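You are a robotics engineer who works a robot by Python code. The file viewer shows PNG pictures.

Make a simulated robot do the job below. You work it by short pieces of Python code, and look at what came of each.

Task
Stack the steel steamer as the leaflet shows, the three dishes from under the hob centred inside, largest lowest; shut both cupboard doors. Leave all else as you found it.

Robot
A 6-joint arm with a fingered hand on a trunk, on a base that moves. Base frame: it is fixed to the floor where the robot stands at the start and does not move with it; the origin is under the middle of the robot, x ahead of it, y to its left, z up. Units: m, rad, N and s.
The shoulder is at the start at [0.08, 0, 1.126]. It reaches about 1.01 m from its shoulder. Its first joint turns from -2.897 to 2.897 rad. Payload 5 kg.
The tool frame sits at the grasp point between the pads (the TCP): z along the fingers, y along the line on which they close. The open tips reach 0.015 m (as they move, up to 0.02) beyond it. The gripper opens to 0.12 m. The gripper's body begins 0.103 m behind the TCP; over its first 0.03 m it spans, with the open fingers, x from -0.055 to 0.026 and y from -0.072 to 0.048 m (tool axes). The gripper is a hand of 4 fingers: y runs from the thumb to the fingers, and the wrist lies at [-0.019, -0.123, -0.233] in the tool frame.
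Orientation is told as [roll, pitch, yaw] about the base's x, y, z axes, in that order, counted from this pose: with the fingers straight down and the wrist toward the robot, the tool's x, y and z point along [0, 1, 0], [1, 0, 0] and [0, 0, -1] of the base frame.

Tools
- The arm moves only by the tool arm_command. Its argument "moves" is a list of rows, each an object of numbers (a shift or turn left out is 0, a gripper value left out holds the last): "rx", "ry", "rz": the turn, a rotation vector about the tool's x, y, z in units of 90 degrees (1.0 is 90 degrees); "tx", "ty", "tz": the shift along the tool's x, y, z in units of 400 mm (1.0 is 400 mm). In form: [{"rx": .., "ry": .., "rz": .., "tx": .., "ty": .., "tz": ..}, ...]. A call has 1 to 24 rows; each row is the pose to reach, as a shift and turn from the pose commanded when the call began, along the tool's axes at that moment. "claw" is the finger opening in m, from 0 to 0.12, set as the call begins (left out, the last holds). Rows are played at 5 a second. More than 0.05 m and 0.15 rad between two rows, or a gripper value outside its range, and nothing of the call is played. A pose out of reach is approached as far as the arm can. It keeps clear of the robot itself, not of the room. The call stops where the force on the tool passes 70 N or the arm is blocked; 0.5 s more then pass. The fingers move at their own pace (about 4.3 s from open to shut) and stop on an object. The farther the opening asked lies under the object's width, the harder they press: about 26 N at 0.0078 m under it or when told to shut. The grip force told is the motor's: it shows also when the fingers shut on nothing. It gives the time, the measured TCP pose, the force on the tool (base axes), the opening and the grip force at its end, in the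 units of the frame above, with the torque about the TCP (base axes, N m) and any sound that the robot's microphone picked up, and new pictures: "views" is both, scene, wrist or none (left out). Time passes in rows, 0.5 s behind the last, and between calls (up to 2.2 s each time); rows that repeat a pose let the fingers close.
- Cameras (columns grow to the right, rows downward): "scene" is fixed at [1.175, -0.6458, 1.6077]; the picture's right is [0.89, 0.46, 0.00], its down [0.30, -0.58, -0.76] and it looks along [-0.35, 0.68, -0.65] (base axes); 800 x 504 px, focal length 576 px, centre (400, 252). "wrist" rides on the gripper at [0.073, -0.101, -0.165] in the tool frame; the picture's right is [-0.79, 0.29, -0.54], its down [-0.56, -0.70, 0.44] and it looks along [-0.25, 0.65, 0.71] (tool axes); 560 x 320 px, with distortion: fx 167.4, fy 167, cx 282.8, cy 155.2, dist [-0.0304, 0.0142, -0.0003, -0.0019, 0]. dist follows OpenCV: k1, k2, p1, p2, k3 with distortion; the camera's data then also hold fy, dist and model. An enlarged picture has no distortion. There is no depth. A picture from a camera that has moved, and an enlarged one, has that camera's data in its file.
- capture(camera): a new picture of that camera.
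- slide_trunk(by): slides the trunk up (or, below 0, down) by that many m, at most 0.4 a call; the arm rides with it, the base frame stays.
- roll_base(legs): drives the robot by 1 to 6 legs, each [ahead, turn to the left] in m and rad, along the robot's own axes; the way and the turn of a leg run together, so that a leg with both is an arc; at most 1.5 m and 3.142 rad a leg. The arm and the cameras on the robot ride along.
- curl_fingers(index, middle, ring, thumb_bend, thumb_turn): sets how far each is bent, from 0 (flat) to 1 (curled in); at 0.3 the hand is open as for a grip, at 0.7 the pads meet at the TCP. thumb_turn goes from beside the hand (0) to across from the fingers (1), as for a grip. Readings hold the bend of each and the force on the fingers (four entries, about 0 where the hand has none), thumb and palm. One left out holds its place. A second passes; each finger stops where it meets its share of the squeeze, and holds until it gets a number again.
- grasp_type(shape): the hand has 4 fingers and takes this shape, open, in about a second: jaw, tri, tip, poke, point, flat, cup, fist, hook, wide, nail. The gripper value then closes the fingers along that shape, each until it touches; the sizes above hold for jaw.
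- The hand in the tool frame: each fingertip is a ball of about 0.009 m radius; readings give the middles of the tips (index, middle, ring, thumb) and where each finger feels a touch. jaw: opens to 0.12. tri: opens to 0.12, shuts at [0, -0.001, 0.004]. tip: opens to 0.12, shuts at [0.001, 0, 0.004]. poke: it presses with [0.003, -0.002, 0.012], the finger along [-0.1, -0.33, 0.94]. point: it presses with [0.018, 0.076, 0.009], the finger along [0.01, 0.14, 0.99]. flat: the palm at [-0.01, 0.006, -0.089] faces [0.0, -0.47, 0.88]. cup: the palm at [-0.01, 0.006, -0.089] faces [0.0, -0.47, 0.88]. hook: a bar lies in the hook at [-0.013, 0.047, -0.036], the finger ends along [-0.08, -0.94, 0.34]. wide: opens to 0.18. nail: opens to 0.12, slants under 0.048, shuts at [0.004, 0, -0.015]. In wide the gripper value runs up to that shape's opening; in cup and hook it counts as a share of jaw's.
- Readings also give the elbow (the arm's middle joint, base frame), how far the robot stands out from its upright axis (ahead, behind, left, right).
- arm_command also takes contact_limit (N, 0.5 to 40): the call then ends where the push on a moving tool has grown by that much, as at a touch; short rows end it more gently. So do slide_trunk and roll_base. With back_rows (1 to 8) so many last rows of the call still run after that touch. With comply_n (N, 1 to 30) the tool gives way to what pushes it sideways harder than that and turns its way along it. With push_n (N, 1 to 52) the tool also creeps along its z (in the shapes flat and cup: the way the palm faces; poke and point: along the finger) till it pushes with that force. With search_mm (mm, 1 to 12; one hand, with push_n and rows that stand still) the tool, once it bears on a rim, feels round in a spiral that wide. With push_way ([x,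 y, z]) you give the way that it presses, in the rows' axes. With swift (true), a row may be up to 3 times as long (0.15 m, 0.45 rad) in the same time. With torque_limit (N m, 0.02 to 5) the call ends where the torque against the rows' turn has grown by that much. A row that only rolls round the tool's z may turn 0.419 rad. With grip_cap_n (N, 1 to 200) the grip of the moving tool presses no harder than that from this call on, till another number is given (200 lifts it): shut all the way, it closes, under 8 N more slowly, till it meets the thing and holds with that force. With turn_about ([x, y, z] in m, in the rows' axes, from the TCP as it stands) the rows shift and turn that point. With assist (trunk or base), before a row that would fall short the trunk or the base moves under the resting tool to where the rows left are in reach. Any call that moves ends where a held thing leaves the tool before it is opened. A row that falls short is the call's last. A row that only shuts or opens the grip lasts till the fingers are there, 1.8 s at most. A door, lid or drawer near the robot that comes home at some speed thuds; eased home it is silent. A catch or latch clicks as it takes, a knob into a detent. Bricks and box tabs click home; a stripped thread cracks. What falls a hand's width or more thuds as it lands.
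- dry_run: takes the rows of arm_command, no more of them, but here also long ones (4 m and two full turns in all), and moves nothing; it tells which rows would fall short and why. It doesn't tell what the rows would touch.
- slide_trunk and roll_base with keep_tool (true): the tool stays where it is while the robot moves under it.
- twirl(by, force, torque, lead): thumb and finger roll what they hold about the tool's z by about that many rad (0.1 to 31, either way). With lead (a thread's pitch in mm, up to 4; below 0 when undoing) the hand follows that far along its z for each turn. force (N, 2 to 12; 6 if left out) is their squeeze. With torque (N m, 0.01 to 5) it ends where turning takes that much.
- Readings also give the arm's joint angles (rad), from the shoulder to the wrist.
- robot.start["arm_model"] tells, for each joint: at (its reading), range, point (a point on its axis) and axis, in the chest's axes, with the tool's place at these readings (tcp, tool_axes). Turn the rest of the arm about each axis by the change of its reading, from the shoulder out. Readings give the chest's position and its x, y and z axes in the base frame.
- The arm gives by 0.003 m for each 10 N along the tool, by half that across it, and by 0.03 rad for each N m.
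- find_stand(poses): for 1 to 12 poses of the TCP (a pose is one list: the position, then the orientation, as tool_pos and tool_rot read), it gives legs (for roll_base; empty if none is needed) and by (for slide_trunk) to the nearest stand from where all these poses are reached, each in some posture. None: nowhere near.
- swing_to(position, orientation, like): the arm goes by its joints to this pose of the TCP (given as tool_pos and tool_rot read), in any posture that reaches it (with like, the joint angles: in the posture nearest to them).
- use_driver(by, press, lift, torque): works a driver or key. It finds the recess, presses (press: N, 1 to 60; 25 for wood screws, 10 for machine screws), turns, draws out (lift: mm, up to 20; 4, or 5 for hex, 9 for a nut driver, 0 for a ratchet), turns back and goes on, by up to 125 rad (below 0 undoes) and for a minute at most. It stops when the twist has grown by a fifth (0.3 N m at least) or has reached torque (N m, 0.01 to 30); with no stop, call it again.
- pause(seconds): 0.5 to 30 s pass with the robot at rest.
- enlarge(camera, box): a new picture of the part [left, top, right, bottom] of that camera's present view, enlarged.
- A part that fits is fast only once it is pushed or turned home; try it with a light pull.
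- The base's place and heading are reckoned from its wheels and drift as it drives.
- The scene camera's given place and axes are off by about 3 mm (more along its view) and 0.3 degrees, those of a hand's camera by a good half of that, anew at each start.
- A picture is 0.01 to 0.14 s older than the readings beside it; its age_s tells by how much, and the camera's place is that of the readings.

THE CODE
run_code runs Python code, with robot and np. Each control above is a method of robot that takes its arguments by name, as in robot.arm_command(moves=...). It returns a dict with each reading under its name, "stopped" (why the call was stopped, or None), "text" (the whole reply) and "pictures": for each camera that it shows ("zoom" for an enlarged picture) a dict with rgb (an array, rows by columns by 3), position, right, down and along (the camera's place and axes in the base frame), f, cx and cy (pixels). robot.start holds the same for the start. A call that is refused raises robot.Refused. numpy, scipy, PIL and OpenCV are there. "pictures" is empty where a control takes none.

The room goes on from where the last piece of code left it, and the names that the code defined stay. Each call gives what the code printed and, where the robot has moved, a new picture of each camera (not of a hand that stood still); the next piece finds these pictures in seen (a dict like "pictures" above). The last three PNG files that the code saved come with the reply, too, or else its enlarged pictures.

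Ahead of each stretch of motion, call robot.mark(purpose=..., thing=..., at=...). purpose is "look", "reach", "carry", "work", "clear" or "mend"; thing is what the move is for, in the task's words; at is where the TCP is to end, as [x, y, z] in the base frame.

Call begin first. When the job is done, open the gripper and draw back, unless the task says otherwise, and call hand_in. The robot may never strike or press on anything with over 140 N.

Request:
begin()

```text
The code runs in /workdir/runs/start0.
clock: 0.0
tool_pos: [0.5952, 0.0097, 0.6067]
tool_rot: [0.0, -0.001, 0.0]
contact_force: [0.0, 0.2, 0.2]
torque: [-0.01, -0.03, 0.01]
finger_gap: 0.1194
gripper_force: 0.1
shape: jaw
bend: [0.3, 0.3, 0.3, 0.3, 0.97]
finger forces: [0.0, 0.1, 0.1, 0.1, 0.1, 0.1]
fingertips: [[0.0078, 0.067, 0.0045], [-0.014, 0.0693, 0.0044], [-0.0364, 0.0689, 0.0002], [-0.0005, -0.0685, 0.0016]]
joint angles: [0.024, 0.079, 0.0, 1.95, 0.016, -1.382, -0.023]
elbow: [0.1502, -0.0039, 0.7247]
trunk travel left (down, up): [-0.405, 0.435]
robot x, y, heading: [0.0038, -0.0009, -0.0]
stands out: [0.688, 0.296, 0.338, 0.338]
chest position: [0.0002, -0.0, 1.1247]
chest axes: [[1.0, 0.0, 0.0], [0.0, 1.0, 0.0], [0.0, 0.0, 1.0]]
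at 0 s; pictures: scene, wrist
```

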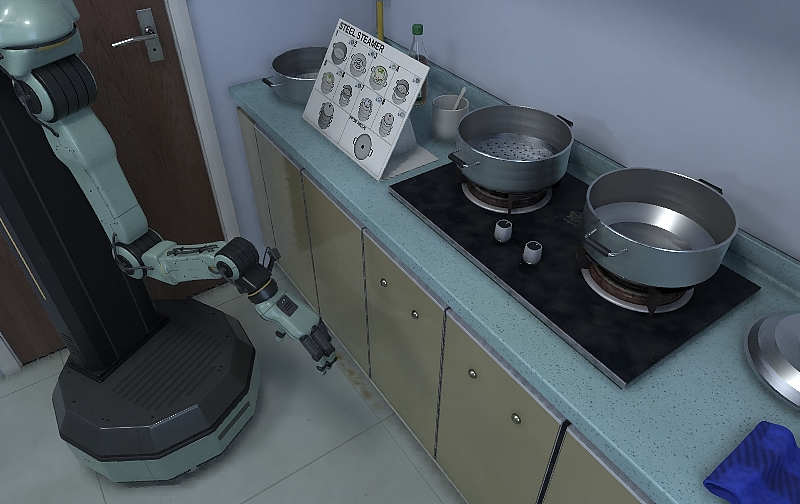

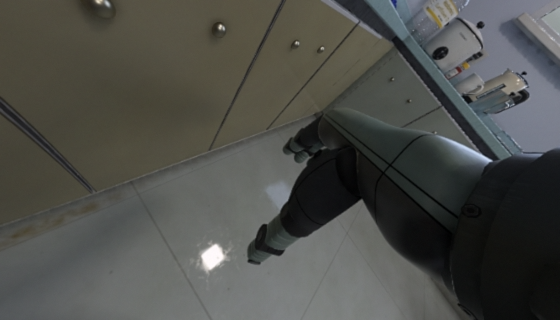

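```python
from PIL import Image
print(robot.start.keys())
print(robot.start['arm_model'])
for k,v in robot.start['pictures'].items():
    print(k,{a:(b if a!='rgb' else b.shape) for a,b in v.items()})
r=robot.enlarge(camera='scene',box=[290,10,450,190])
print(r['text'])
z=r['pictures']['zoom']
print({a:(b if a!='rgb' else b.shape) for a,b in z.items()})
Image.fromarray(z['rgb']).save('leaf.png')
```

```text
dict_keys(['stopped', 'text', 'clock', 'tool_pos', 'tool_rot', 'contact_force', 'torque', 'finger_gap', 'gripper_force', 'shape', 'bend', 'finger forces', 'fingertips', 'joint angles', 'elbow', 'trunk travel left (down, up)', 'robot x, y, heading', 'stands out', 'chest position', 'chest axes', 'pictures', 'arm_model'])
{'at': [0.02443, 0.07941, 0.0, 1.94901, 0.01501, -1.38282, -0.02234], 'range': [[-2.86234, 2.86234], [-1.15192, 2.16421], [0.0, 0.0], [0.03491, 2.56563], [-2.86234, 2.86234], [-2.00713, 2.00713], [-3.00197, 3.00197]], 'point': [[0.08, 0.0, 0.1051], [0.08, 0.0, 0.0001], [0.0896, -0.0002, -0.1217], [0.1508, -0.0017, -0.4027], [0.2655, -0.0045, -0.3894], [0.4727, -0.0096, -0.2872], [0.5149, -0.0096, -0.3431]], 'axis': [[0.0, 0.0, -1.0], [-0.0245, -0.9997, 0.0], [0.0, 0.0, 0.0], [-0.0245, -0.9997, 0.0], [0.8968, -0.022, 0.4419], [-0.0179, -0.9997, -0.0135], [0.6018, 0.0001, -0.7986]], 'slides': [False, False, False, False, False, False, False], 'tcp': [0.5957, 0.0098, -0.5202], 'tool_axes': [[0.0, 1.0, 0.0001], [1.0, 0.0, 0.0], [0.0, 0.0001, -1.0]]}
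scene {'position': array([ 1.175 , -0.6458,  1.6077]), 'right': array([0.8898, 0.4564, 0.    ]), 'down': array([ 0.2952, -0.5756, -0.7625]), 'along': array([-0.348 ,  0.6785, -0.6469]), 'f': 575.5, 'cx': 400.0, 'cy': 252.0, 'age_s': 0.12, 'rgb': (504, 800, 3)}
wrist {'position': array([0.4937, 0.0846, 0.7695]), 'right': array([ 0.2886, -0.7894,  0.5418]), 'down': array([-0.7002, -0.56  , -0.4429]), 'along': array([ 0.653 , -0.2515, -0.7144]), 'f': 167.4, 'cx': 282.8, 'cy': 155.2, 'fy': 167.0, 'dist': array([-0.0304,  0.0142, -0.0003, -0.0019,  0.    ]), 'model': 'radial', 'age_s': 0.122, 'rgb': (320, 560, 3)}
2.80 times; it has an f, cx and cy of its own
{'position': array([ 1.175 , -0.6458,  1.6077]), 'right': array([0.8898, 0.4564, 0.    ]), 'down': array([ 0.2952, -0.5756, -0.7625]), 'along': array([-0.348 ,  0.6785, -0.6469]), 'f': 1611.5, 'cx': 484.0, 'cy': 677.6, 'age_s': 0.12, 'rgb': (504, 800, 3)}
at 0 s; pictures: leaf.png
```

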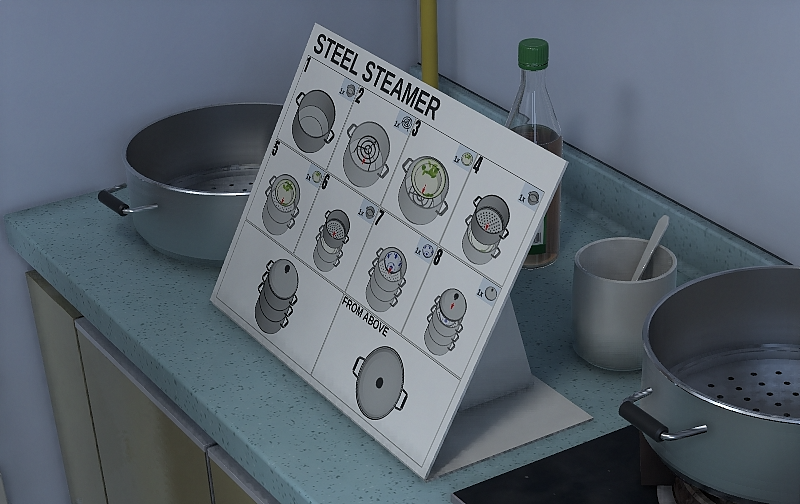

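```python
import cv2
def zoom(box,name,cam='scene'):
    r=robot.enlarge(camera=cam,box=box)
    z=r['pictures']['zoom']
    Image.fromarray(z['rgb']).save(name)
    return z
z1=zoom([315,30,425,110],'l1.png')
z2=zoom([305,65,415,145],'l2.png')
z3=zoom([295,95,405,175],'l3.png')
print(z1['f'])
```

```text
3625.8
at 0 s; pictures: l1.png, l2.png, l3.png
```

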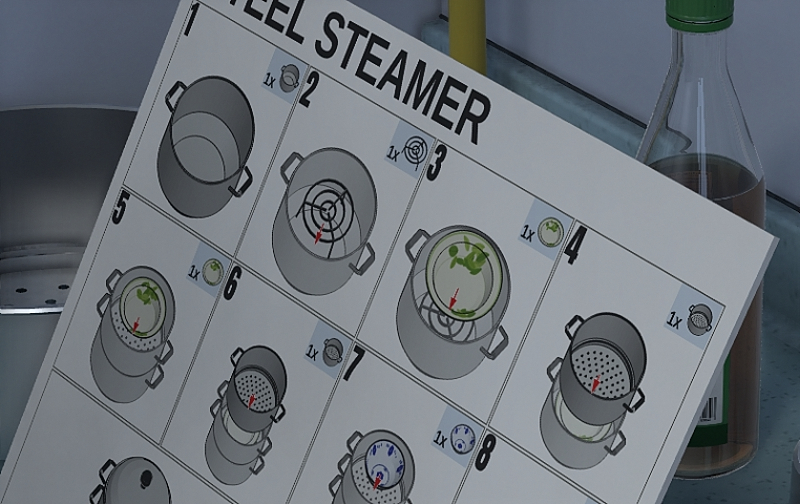

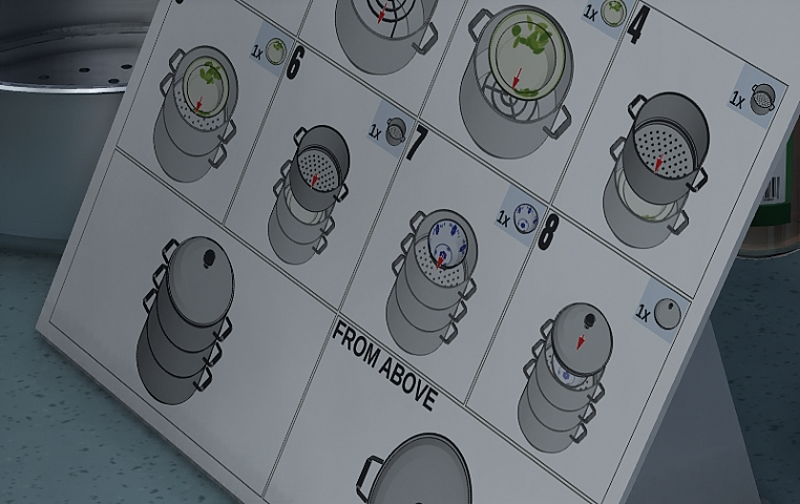

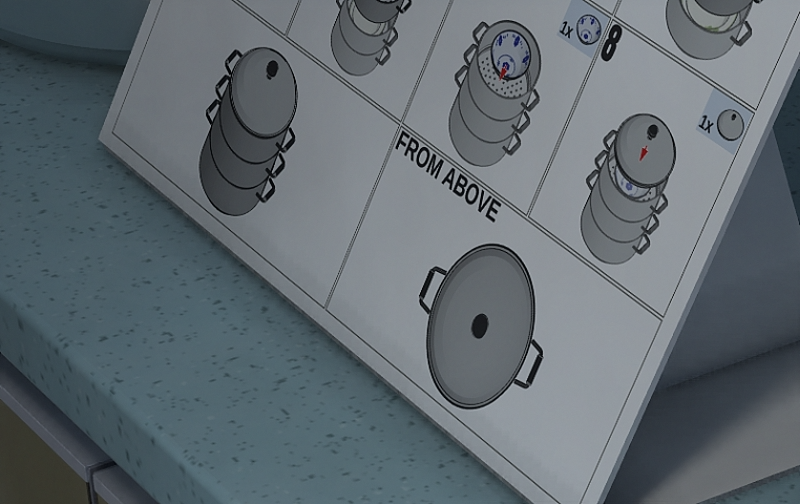

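```python
S=robot.start['pictures']['scene']
def ray(p,u,v):
    if 'dist' in p and p.get('dist') is not None:
        K=np.array([[p['f'],0,p['cx']],[0,p.get('fy',p['f']),p['cy']],[0,0,1]])
        x,y=cv2.undistortPoints(np.array([[[u,v]]],float),K,np.array(p['dist']))[0,0]
    else:
        x=(u-p['cx'])/p['f']; y=(v-p['cy'])/p['f']
    d=np.array(p['along'])+x*np.array(p['right'])+y*np.array(p['down'])
    return np.array(p['position'],float),d/np.linalg.norm(d)
def hit(p,u,v,axis,val):
    o,d=ray(p,u,v); return o+d*(val-o[axis])/d[axis]
def proj(p,P):
    P=np.atleast_2d(P)-p['position']
    c=np.stack([P@p['right'],P@p['down'],P@p['along']],1)
    x=c[:,0]/c[:,2]; y=c[:,1]/c[:,2]
    if p.get('dist') is not None:
        k1,k2,p1,p2,k3=p['dist']; r2=x*x+y*y; s=1+k1*r2+k2*r2*r2+k3*r2**3
        x,y=x*s+2*p1*x*y+p2*(r2+2*x*x), y*s+p1*(r2+2*y*y)+2*p2*x*y
    return np.stack([x*p['f']+p['cx'],y*p.get('fy',p['f'])+p['cy']],1)
def tri(obs):
    A=np.zeros((3,3));b=np.zeros(3);rs=[]
    for p,u,v in obs:
        o,d=ray(p,u,v);M=np.eye(3)-np.outer(d,d);A+=M;b+=M@o;rs.append((o,M))
    X=np.linalg.solve(A,b)
    return X,[float(np.linalg.norm(M@(X-o))) for o,M in rs]
# rectified leaflet
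corn=np.array([[316,23],[567,162],[425,479],[210,301]],float)
n=(corn-[z['cx'],z['cy']])/z['f']
Wd,Ht=1500,1100
dst=np.array([[0,0],[Wd,0],[Wd,Ht],[0,Ht]],np.float32)
out=np.zeros((Ht,Wd,3),np.uint8)
for zz in (z1,z3,z2):
    src=(n*zz['f']+[zz['cx'],zz['cy']]).astype(np.float32)
    H=cv2.getPerspectiveTransform(src,dst)
    w=cv2.warpPerspective(zz['rgb'],H,(Wd,Ht),flags=cv2.INTER_CUBIC)
    m=cv2.warpPerspective(np.ones(zz['rgb'].shape[:2],np.uint8),H,(Wd,Ht),flags=cv2.INTER_NEAREST)
    m=cv2.erode(m,np.ones((9,9)))
    out[m>0]=w[m>0]
out=np.clip(out*1.6,0,255).astype(np.uint8)
Image.fromarray(out).save('leaf_rect.png')
za=zoom([440,90,590,220],'a.png'); zb=zoom([570,150,760,320],'b.png')
```

```text
at 0 s; pictures: leaf_rect.png, a.png, b.png
```

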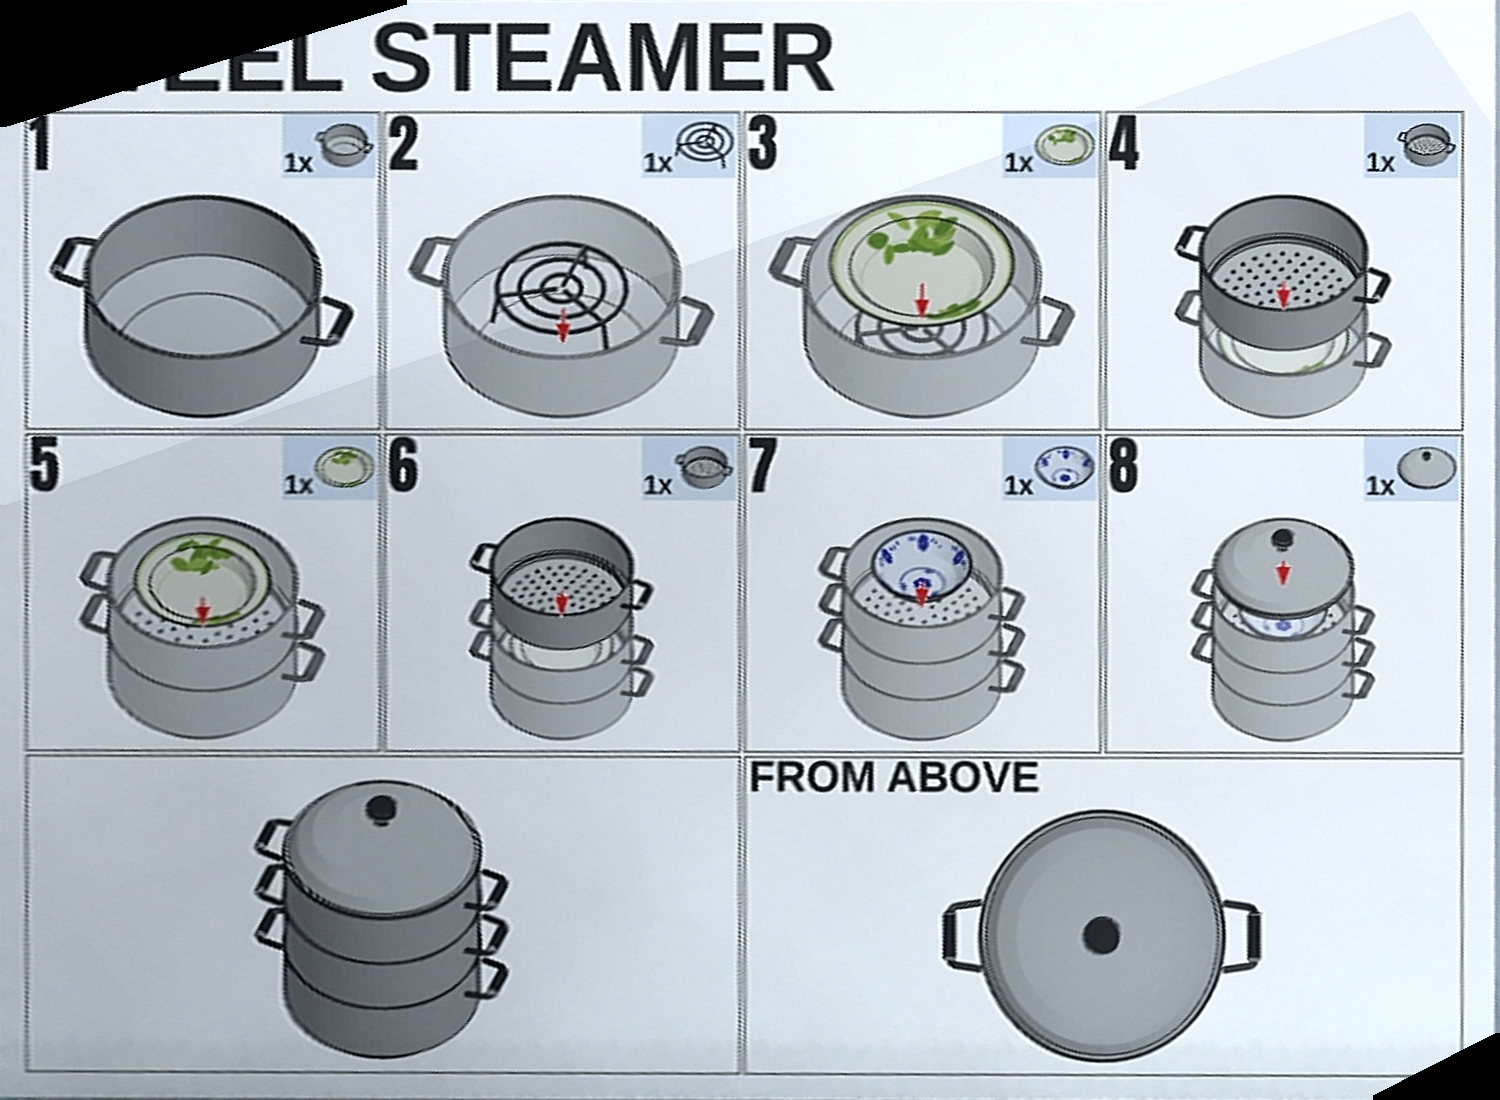

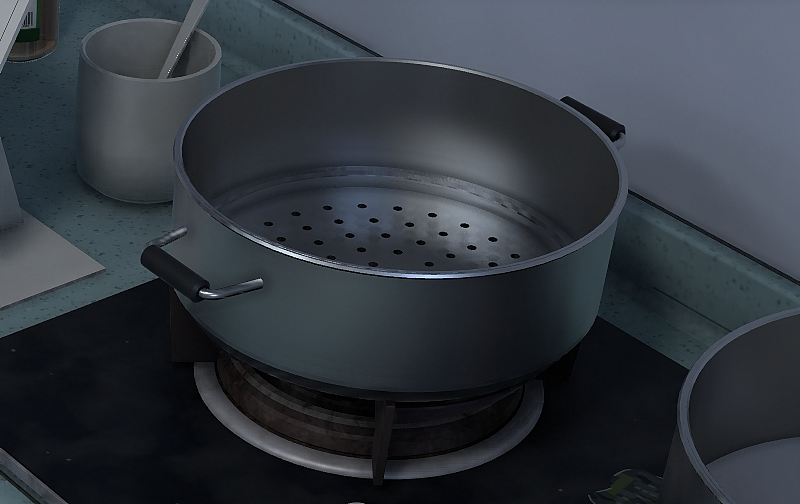

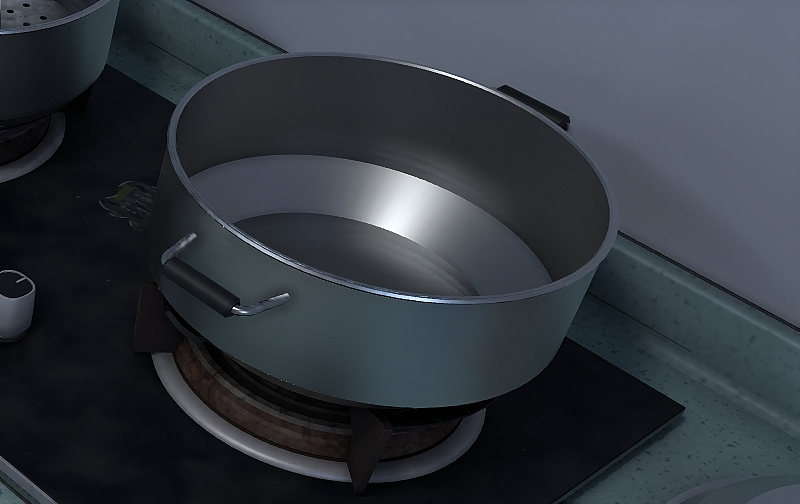

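```python
zc=zoom([225,30,365,130],'c.png'); zd=zoom([660,290,800,420],'d.png'); ze=zoom([340,220,600,504],'e.png')
```

```text
at 0 s; pictures: c.png, d.png, e.png
```

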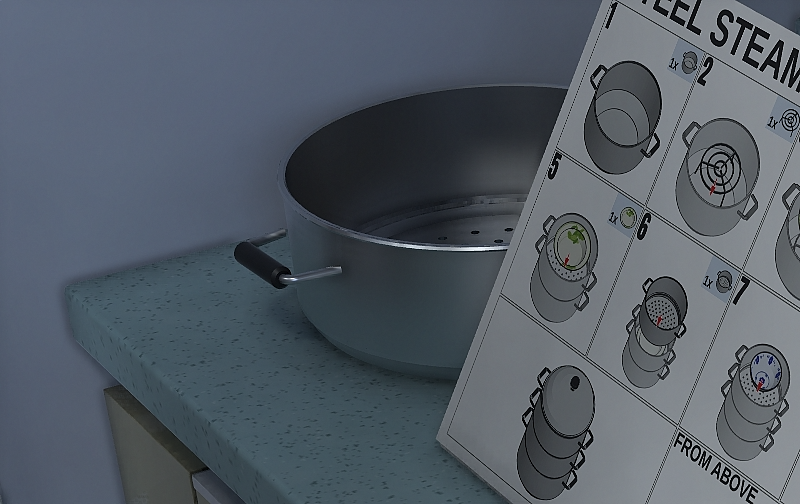

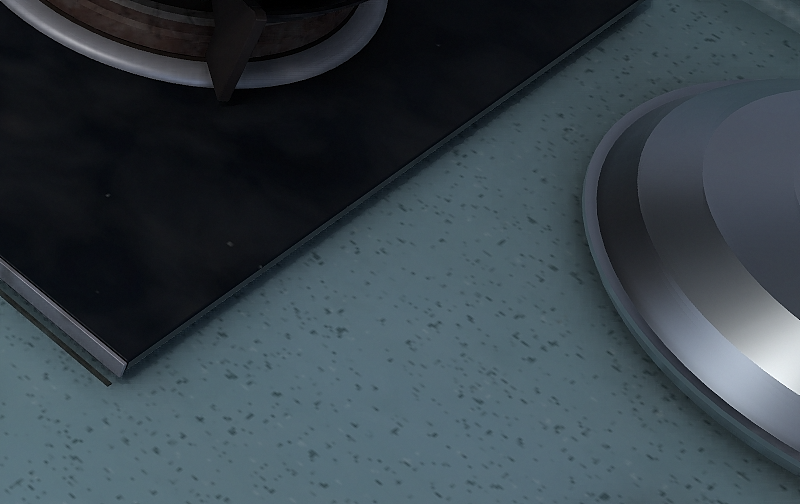

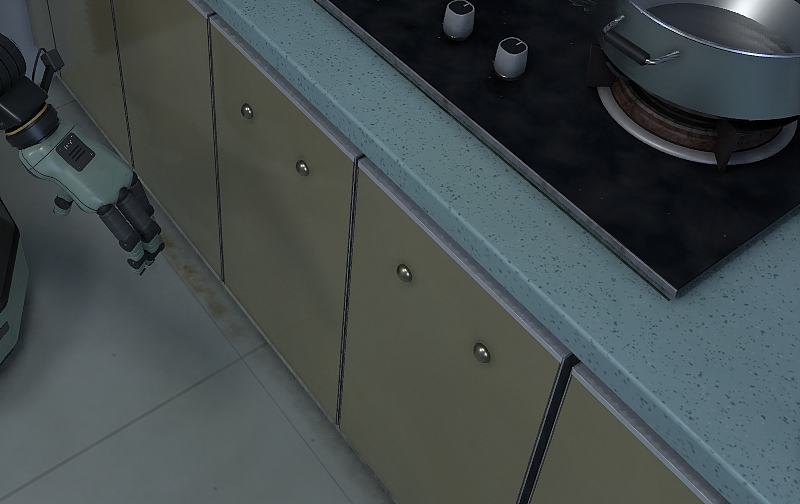

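```python
W0=robot.start['pictures']['wrist']
Image.fromarray(W0['rgb']).resize((1680,960),Image.LANCZOS).save('w0.png')
wa=zoom([60,0,260,110],'wa.png','wrist'); wb=zoom([340,0,560,130],'wb.png','wrist')
```

```text
at 0 s; pictures: w0.png, wa.png, wb.png
```

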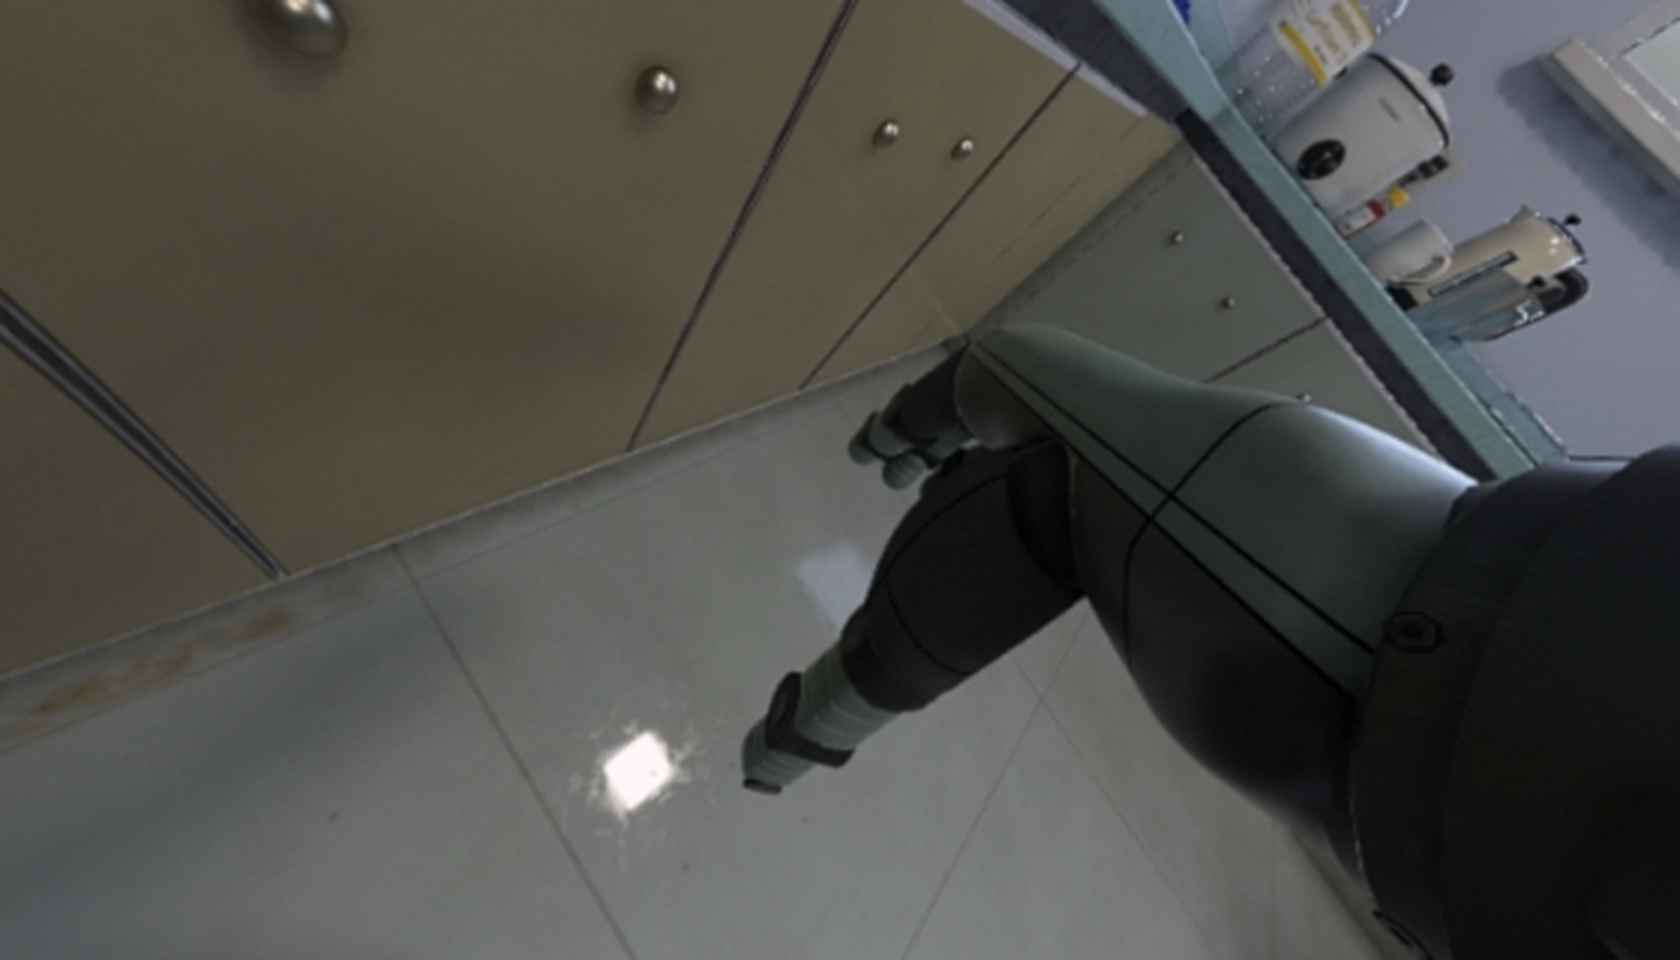

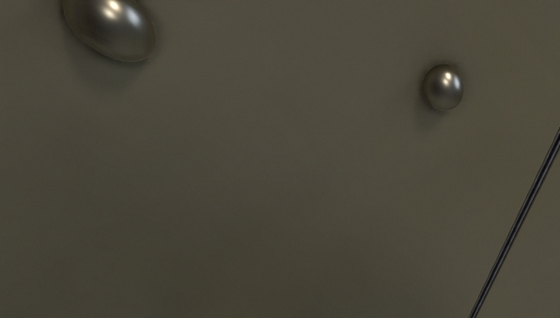

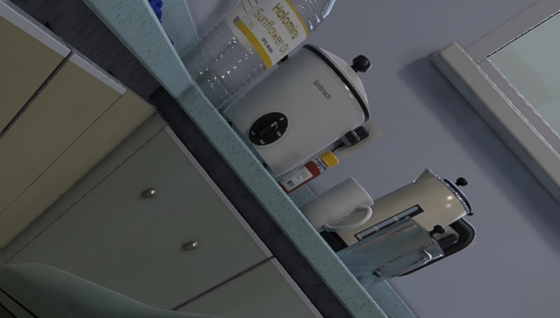

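```python
def zoomb(box,name,cam='scene',gain=1.7,up=2):
    r=robot.enlarge(camera=cam,box=box)
    z=r['pictures']['zoom']
    im=np.clip(255*(z['rgb']/255.*gain)**0.85,0,255).astype(np.uint8)
    Image.fromarray(im).resize((im.shape[1]*up,im.shape[0]*up),Image.LANCZOS).save(name)
    return z
zf=zoomb([345,215,475,297],'f.png'); zg=zoomb([400,280,530,362],'g.png'); zh=zoomb([480,380,610,462],'h.png')
```

```text
at 0 s; pictures: f.png, g.png, h.png
```

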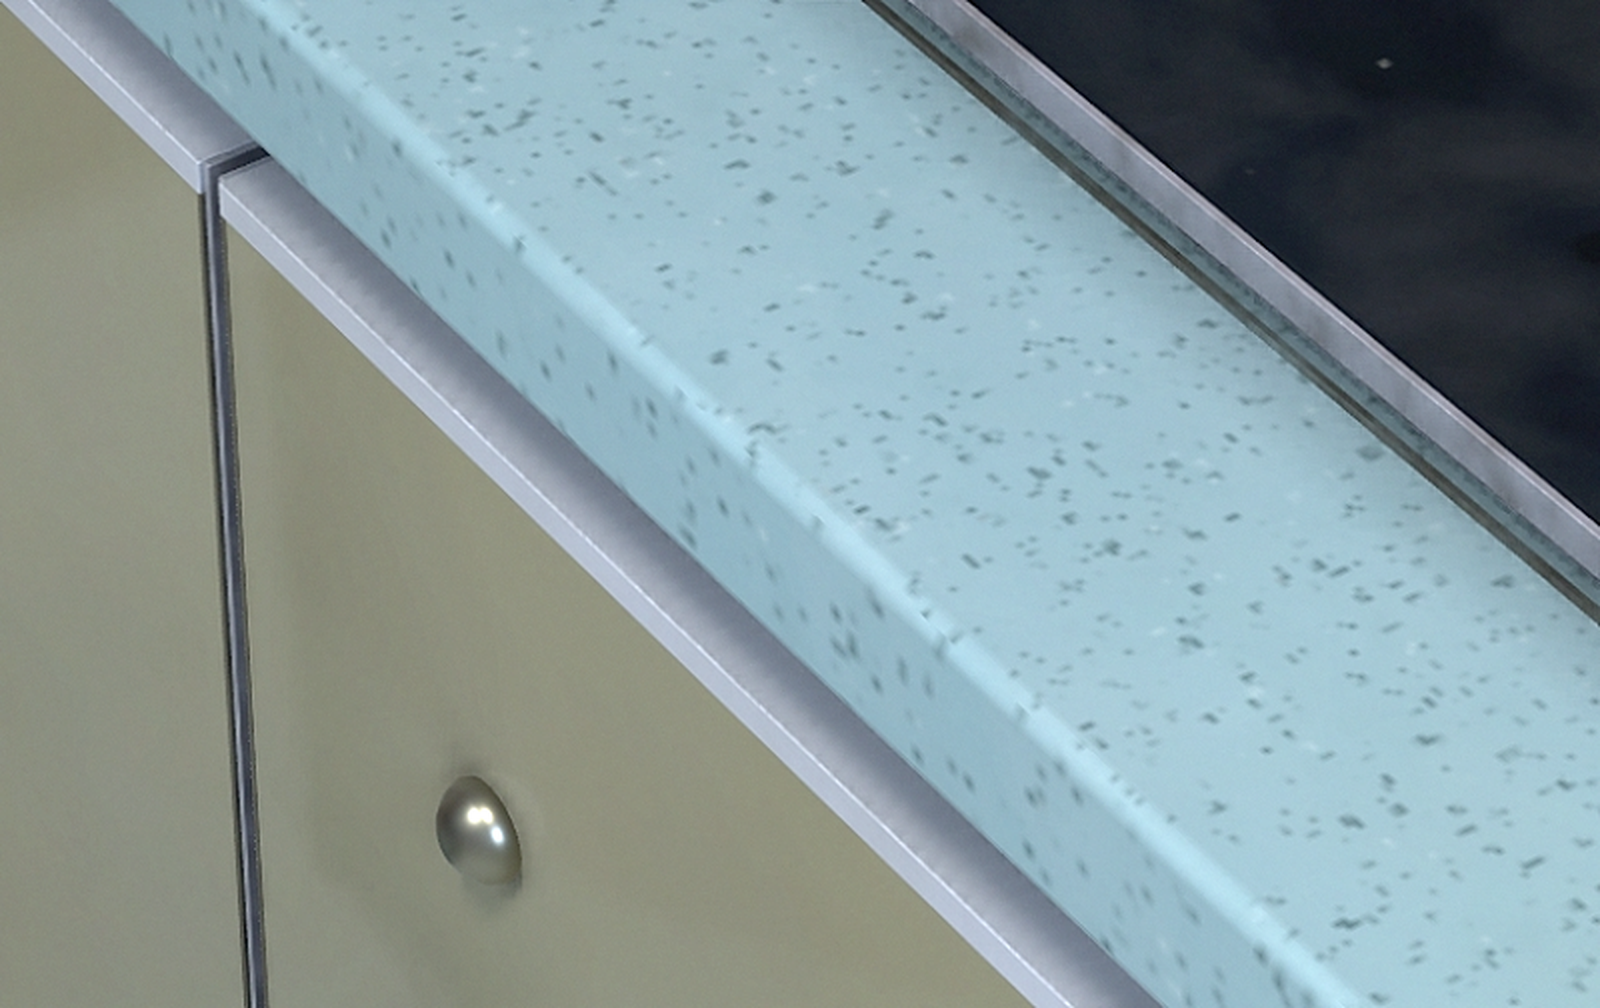

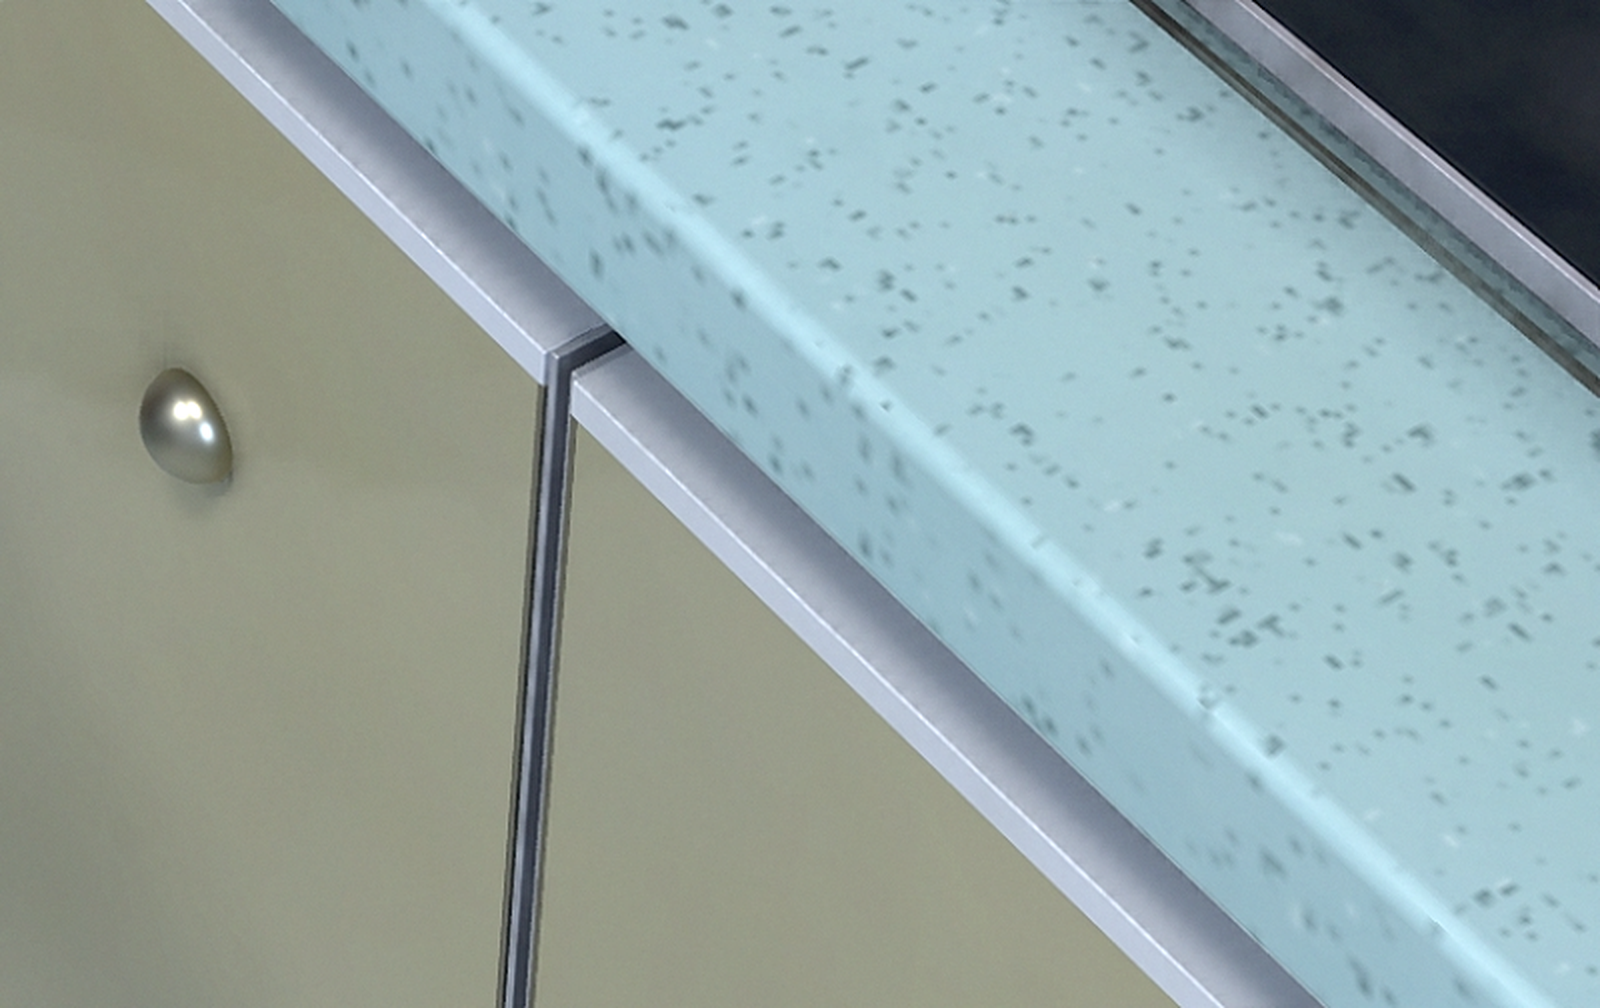

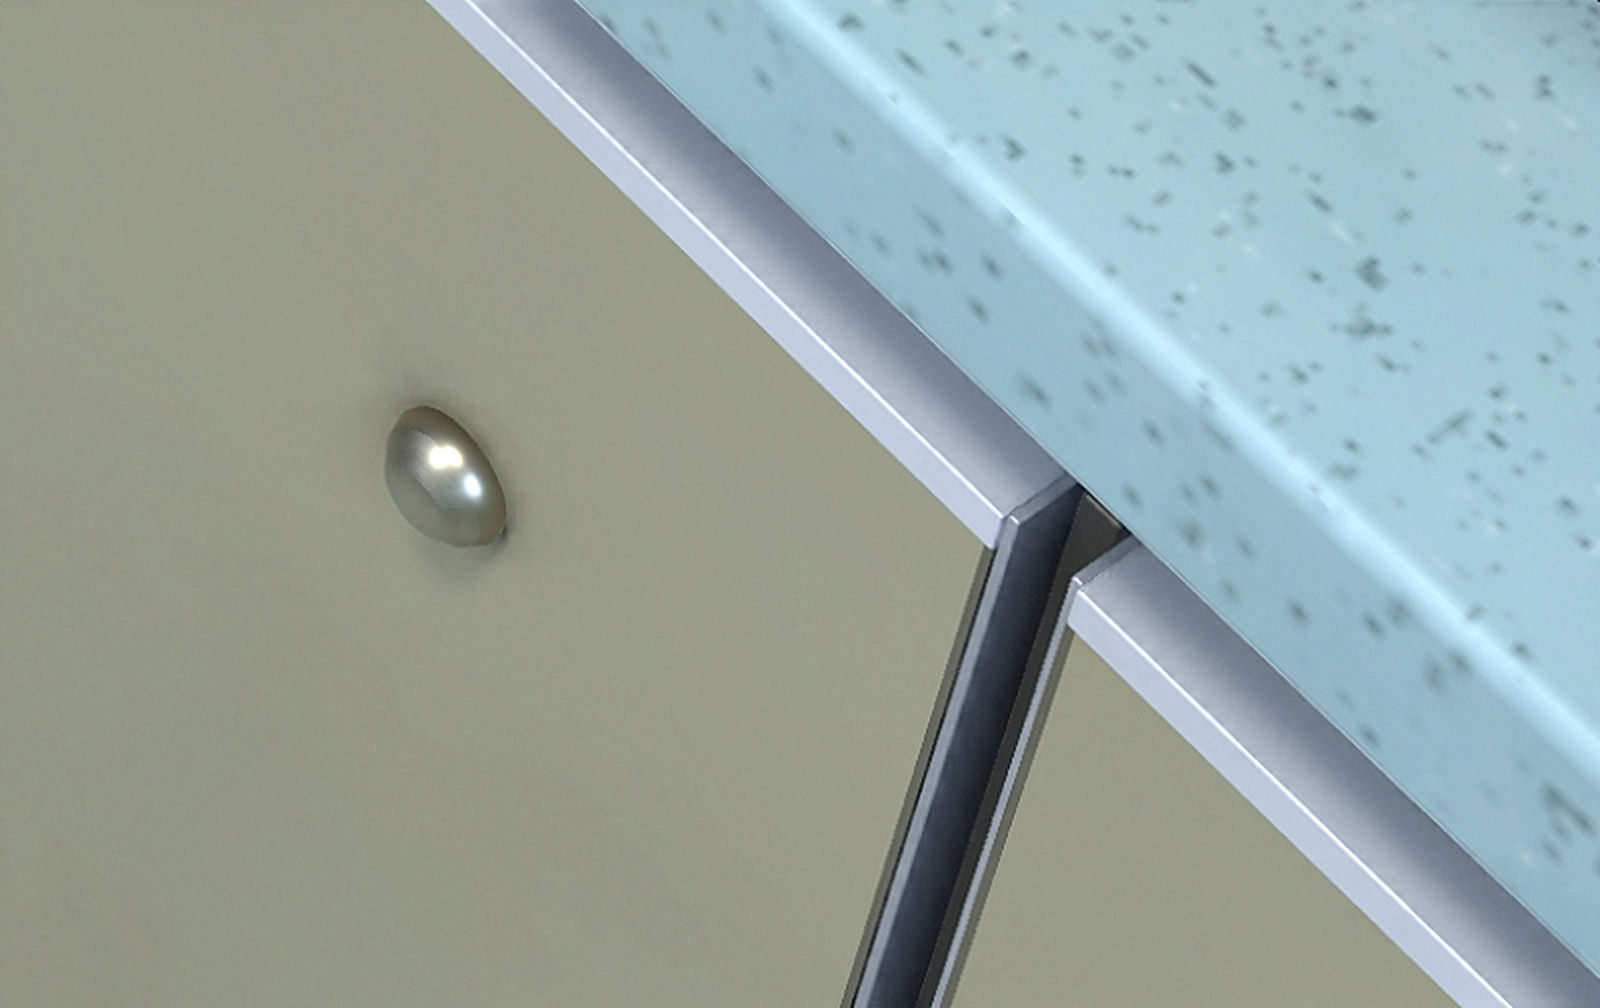

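```python
np.set_printoptions(precision=4,suppress=True)
# door top front corners
pts={'A_l':(zf,222/2,178/2),'A_r':(zg,553/2,357/2),'B_l':(zg,574/2,376/2),'B_r':(zh,1013/2,520/2),'C_l':(zh,1075/2,580/2)}
for zt in (0.70,0.75,0.8):
    P={k:hit(*v,2,zt) for k,v in pts.items()}
    d=P['B_r']-P['A_l']; print(zt,P,np.degrees(np.arctan2(d[1],d[0])))
domes=[(zf,478/2,830/2),(zg,186/2,426/2),(S,473,374),(zh,446/2,477/2)]
wd=[(300/3,18/3),(657/3,89/3),(887/3,132/3),(962/3,148/3)]
for i,dm in enumerate(domes):
    for j,w in enumerate(wd):
        X,e=tri([dm,(W0,*w)])
        if e[0]<0.01: print(i,j,X,e)
```

```text
0.7 {'A_l': array([0.5619, 0.3422, 0.7   ]), 'A_r': array([0.8618, 0.1797, 0.7   ]), 'B_l': array([0.867 , 0.1771, 0.7   ]), 'B_r': array([1.1649, 0.0168, 0.7   ]), 'C_l': array([1.1756, 0.011 , 0.7   ])} -28.355361537180816
0.75 {'A_l': array([0.5957, 0.2878, 0.75  ]), 'A_r': array([0.879 , 0.1342, 0.75  ]), 'B_l': array([0.8839, 0.1318, 0.75  ]), 'B_r': array([ 1.1655, -0.0197,  0.75  ]), 'C_l': array([ 1.1756, -0.0252,  0.75  ])} -28.355361537180816
0.8 {'A_l': array([0.6295, 0.2334, 0.8   ]), 'A_r': array([0.8963, 0.0888, 0.8   ]), 'B_l': array([0.9009, 0.0865, 0.8   ]), 'B_r': array([ 1.166 , -0.0562,  0.8   ]), 'C_l': array([ 1.1756, -0.0614,  0.8   ])} -28.355361537180816
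0 0 [0.6582 0.273  0.6142] [0.0005621134965181342, 0.0005621134965180777]
1 1 [0.7767 0.2097 0.6146] [0.0010659203874129458, 0.0010659203874128697]
2 2 [0.9633 0.1095 0.6157] [0.0012582222858825074, 0.0012582222858823998]
3 3 [1.0805 0.0464 0.615 ] [0.0013329445669751953, 0.0013329445669751422]
at 0 s; pictures: none, as the robot has not moved
```

```python
from scipy.spatial.transform import Rotation as Rot
from scipy.optimize import least_squares
TH=np.radians(-28.3)
RK=Rot.from_euler('z',TH).as_matrix()   # K -> base
def K2B(p): return np.asarray(p,float)@RK.T
def B2K(p): return np.asarray(p,float)@RK
def camK(p):
    q=dict(p)
    for k in ('position','right','down','along'): q[k]=B2K(p[k])
    return q
SK=camK(S);W0K=camK(W0)
print('cam',SK['position'],SK['along'])
for dm,w in zip(domes,wd): print('dome',B2K(tri([dm,(W0,*w)])[0]))
for k,v in pts.items(): print(k,hit(camK(v[0]),v[1],v[2],1,0.555))
# bottom of gaps
print('bottom A_l',B2K(tri([(ze,224,284),(W0,283/3,577/3)])[0]),tri([(ze,224,284),(W0,283/3,577/3)])[1])
print('bottom AB',B2K(tri([(ze,339,426),(W0,630/3,450/3)])[0]))
print('top B_r',B2K(tri([(zh,1043/2,550/2),(W0,1085/3,58/3)])[0]))
print('tool',B2K(robot.start['tool_pos']))
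wc=zoomb([300,0,420,70],'wc.png','wrist',gain=1.5,up=3)
Image.fromarray(np.clip(S['rgb']*1.4,0,255).astype(np.uint8)).resize((1600,1008),Image.LANCZOS).save('s0.png')
```

```text
cam [ 1.3407 -0.0116  1.6077] [-0.6281  0.4324 -0.6469]
dome [0.4501 0.5524 0.6142]
dome [0.5844 0.5528 0.6146]
dome [0.7962 0.5531 0.6157]
dome [0.9293 0.5531 0.615 ]
A_l [0.3547 0.555  0.7199]
A_r [0.6872 0.555  0.7185]
B_l [0.693  0.555  0.7188]
B_r [1.0245 0.555  0.7189]
C_l [1.0364 0.555  0.7189]
bottom A_l [0.3486 0.5583 0.103 ] [0.0003045534004108021, 0.0003045534004109763]
bottom AB [0.6941 0.5559 0.1182]
top B_r [1.0311 0.5544 0.7248]
tool [0.5195 0.2907 0.6067]
at 0 s; pictures: wc.png, s0.png
```

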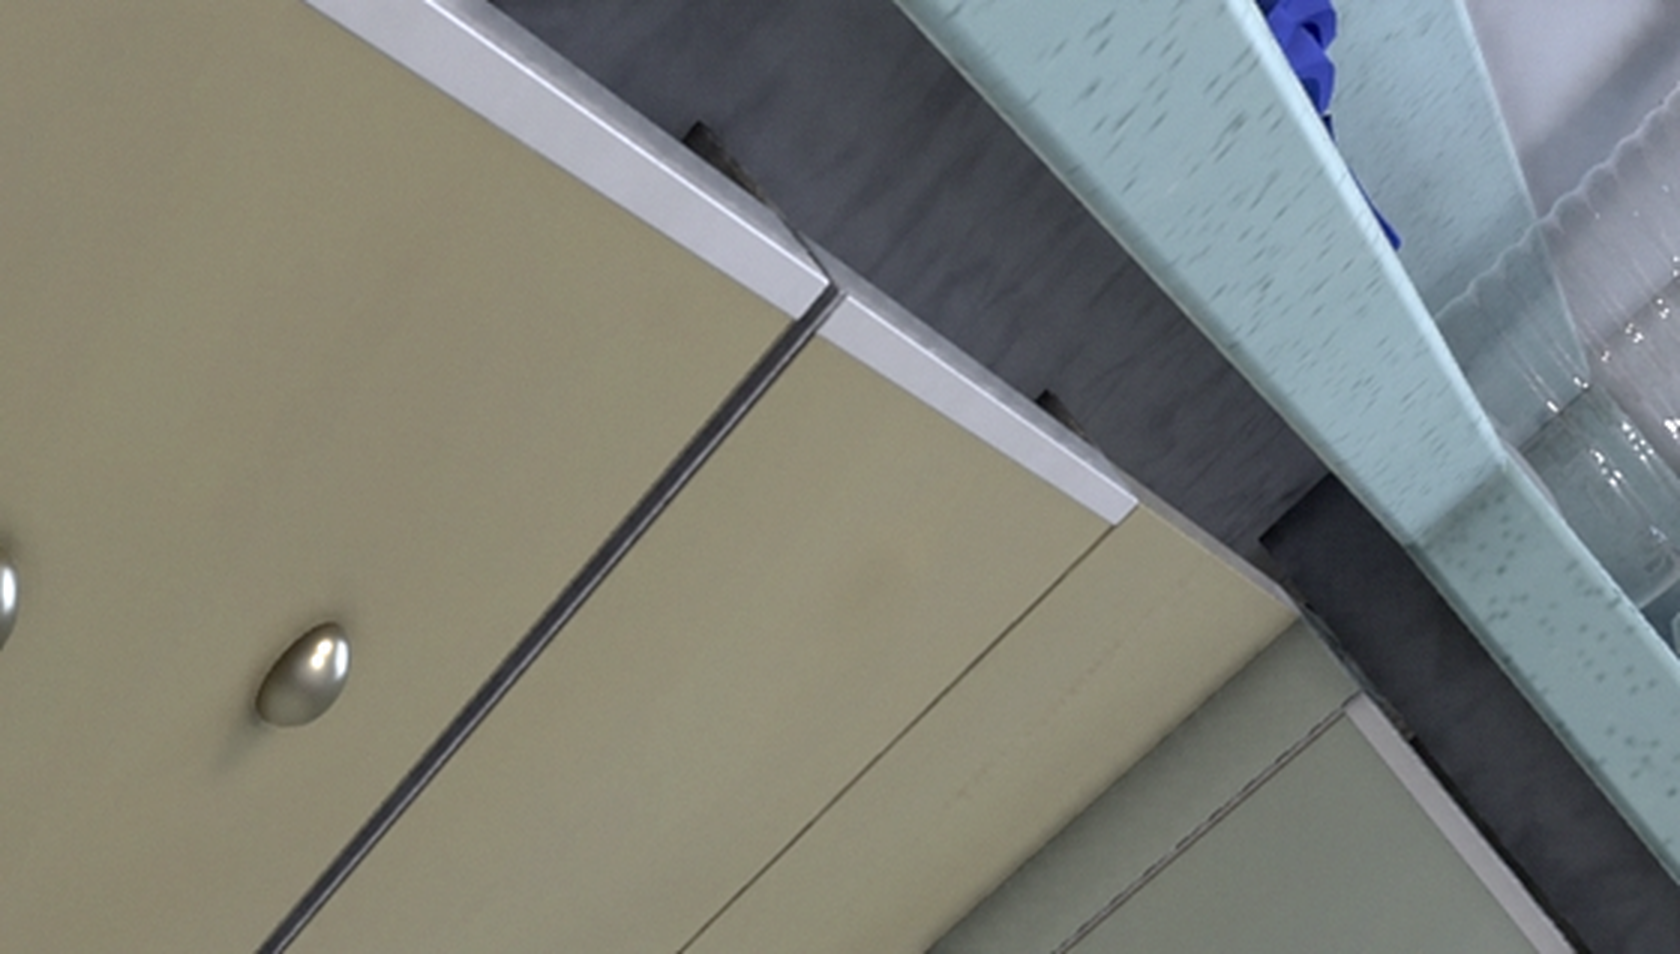

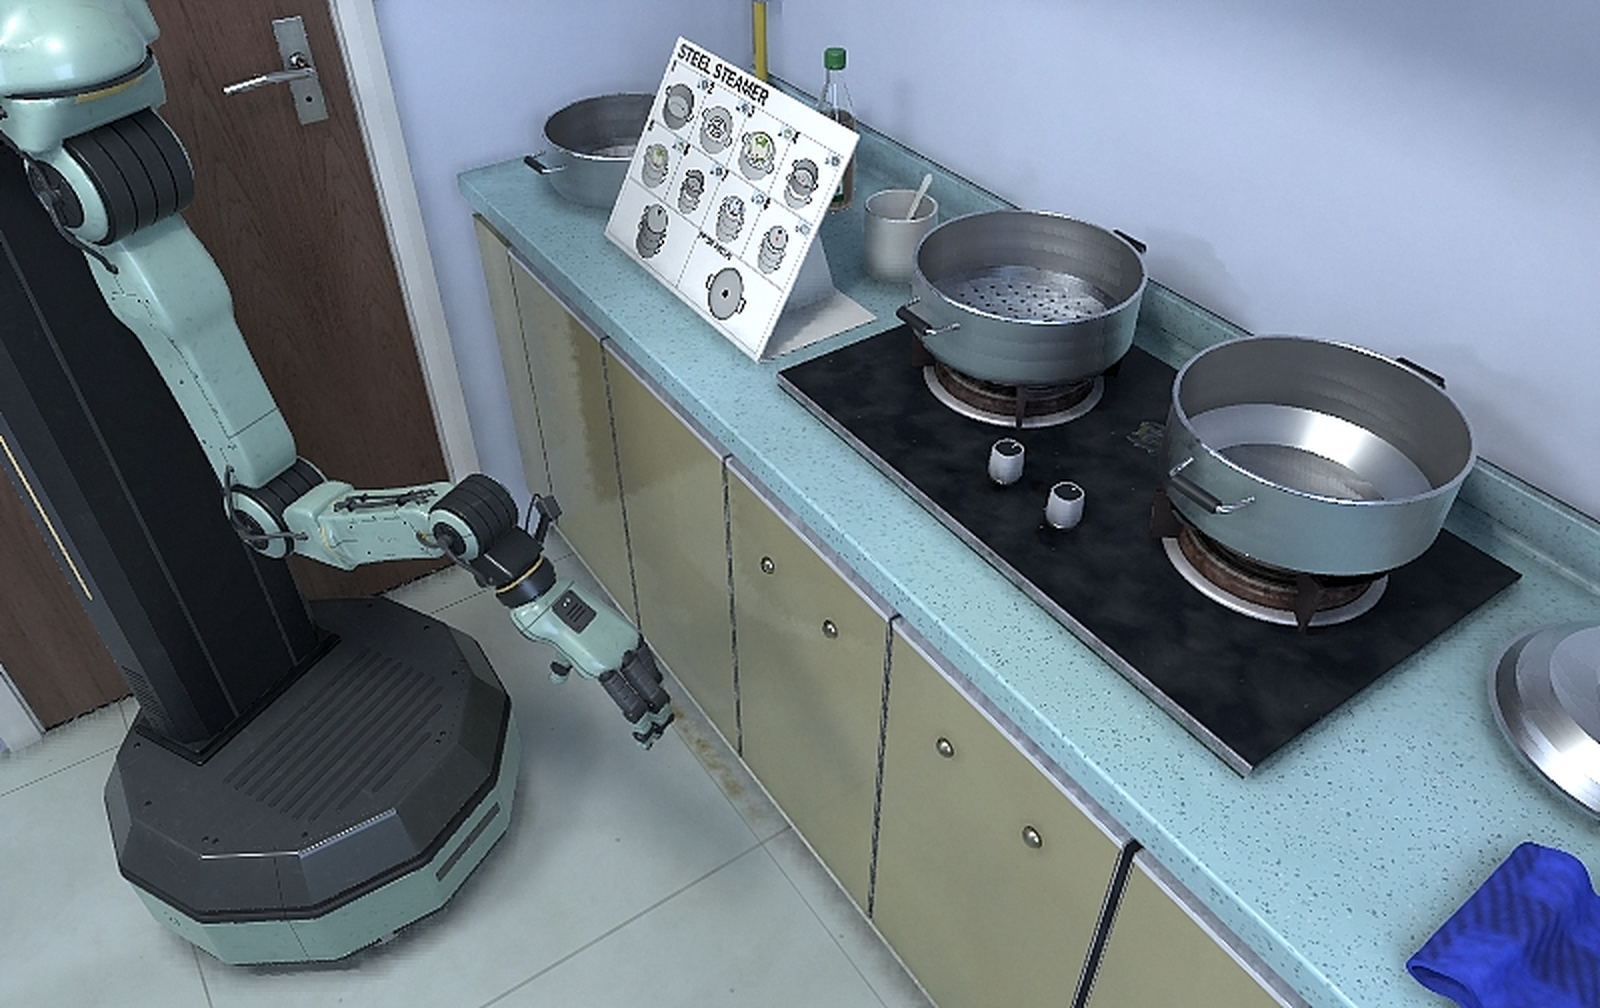

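```python
def line2(obs):
    A=np.zeros((2,2));b=np.zeros(2)
    for p,u,v in obs:
        o,d=ray(p,u,v);o=o[1:];d=d[1:]/np.linalg.norm(d[1:]);M=np.eye(2)-np.outer(d,d);A+=M;b+=M@o
    return np.linalg.solve(A,b)
wcK=camK(wc);zgK=camK(zg);zhK=camK(zh);zfK=camK(zf)
print('wrist cam',wcK['position'])
print('door top front',line2([(wcK,600/3,125/3),(zgK,553/2,357/2)]))
print('door strip low',line2([(wcK,600/3,193/3),(zgK,545/2,386/2)]))
print('counter low front',line2([(wcK,1100/3,218/3),(zgK,625/2,345/2)]))
print('counter top front',line2([(wcK,1350/3,205/3),(zgK,700/2,235/2)]))
print('counter inner corner',hit(wcK,1410/3,545/3,1,0.54),hit(wcK,1505/3,455/3,1,0.54))
print('doors corner',hit(wcK,1300/3,615/3,1,0.555),hit(wcK,1138/3,503/3,1,0.555),hit(wcK,830/3,284/3,1,0.555))
print('carcass side', hit(wcK,700/3,122/3,0,1.012),hit(wcK,1045/3,392/3,0,1.30), hit(wcK,1260/3,540/3,0,1.66))
print('door top back', hit(wcK,600/3,80/3,2,0.72))
```

```text
wrist cam [0.3946 0.3085 0.7695]
door top front [0.5539 0.7202]
door strip low [0.5533 0.7126]
counter low front [0.5407 0.7591]
counter top front [0.5428 0.7949]
counter inner corner [1.6484 0.54   0.7605] [1.6391 0.54   0.7965]
doors corner [1.6809 0.555  0.721 ] [1.3498 0.555  0.7203] [1.0202 0.555  0.7204]
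carcass side [1.012  0.5995 0.7209] [1.3    0.5883 0.7222] [1.66   0.5865 0.7267]
door top back [0.9267 0.5813 0.72  ]
at 0 s; pictures: none, as the robot has not moved
```

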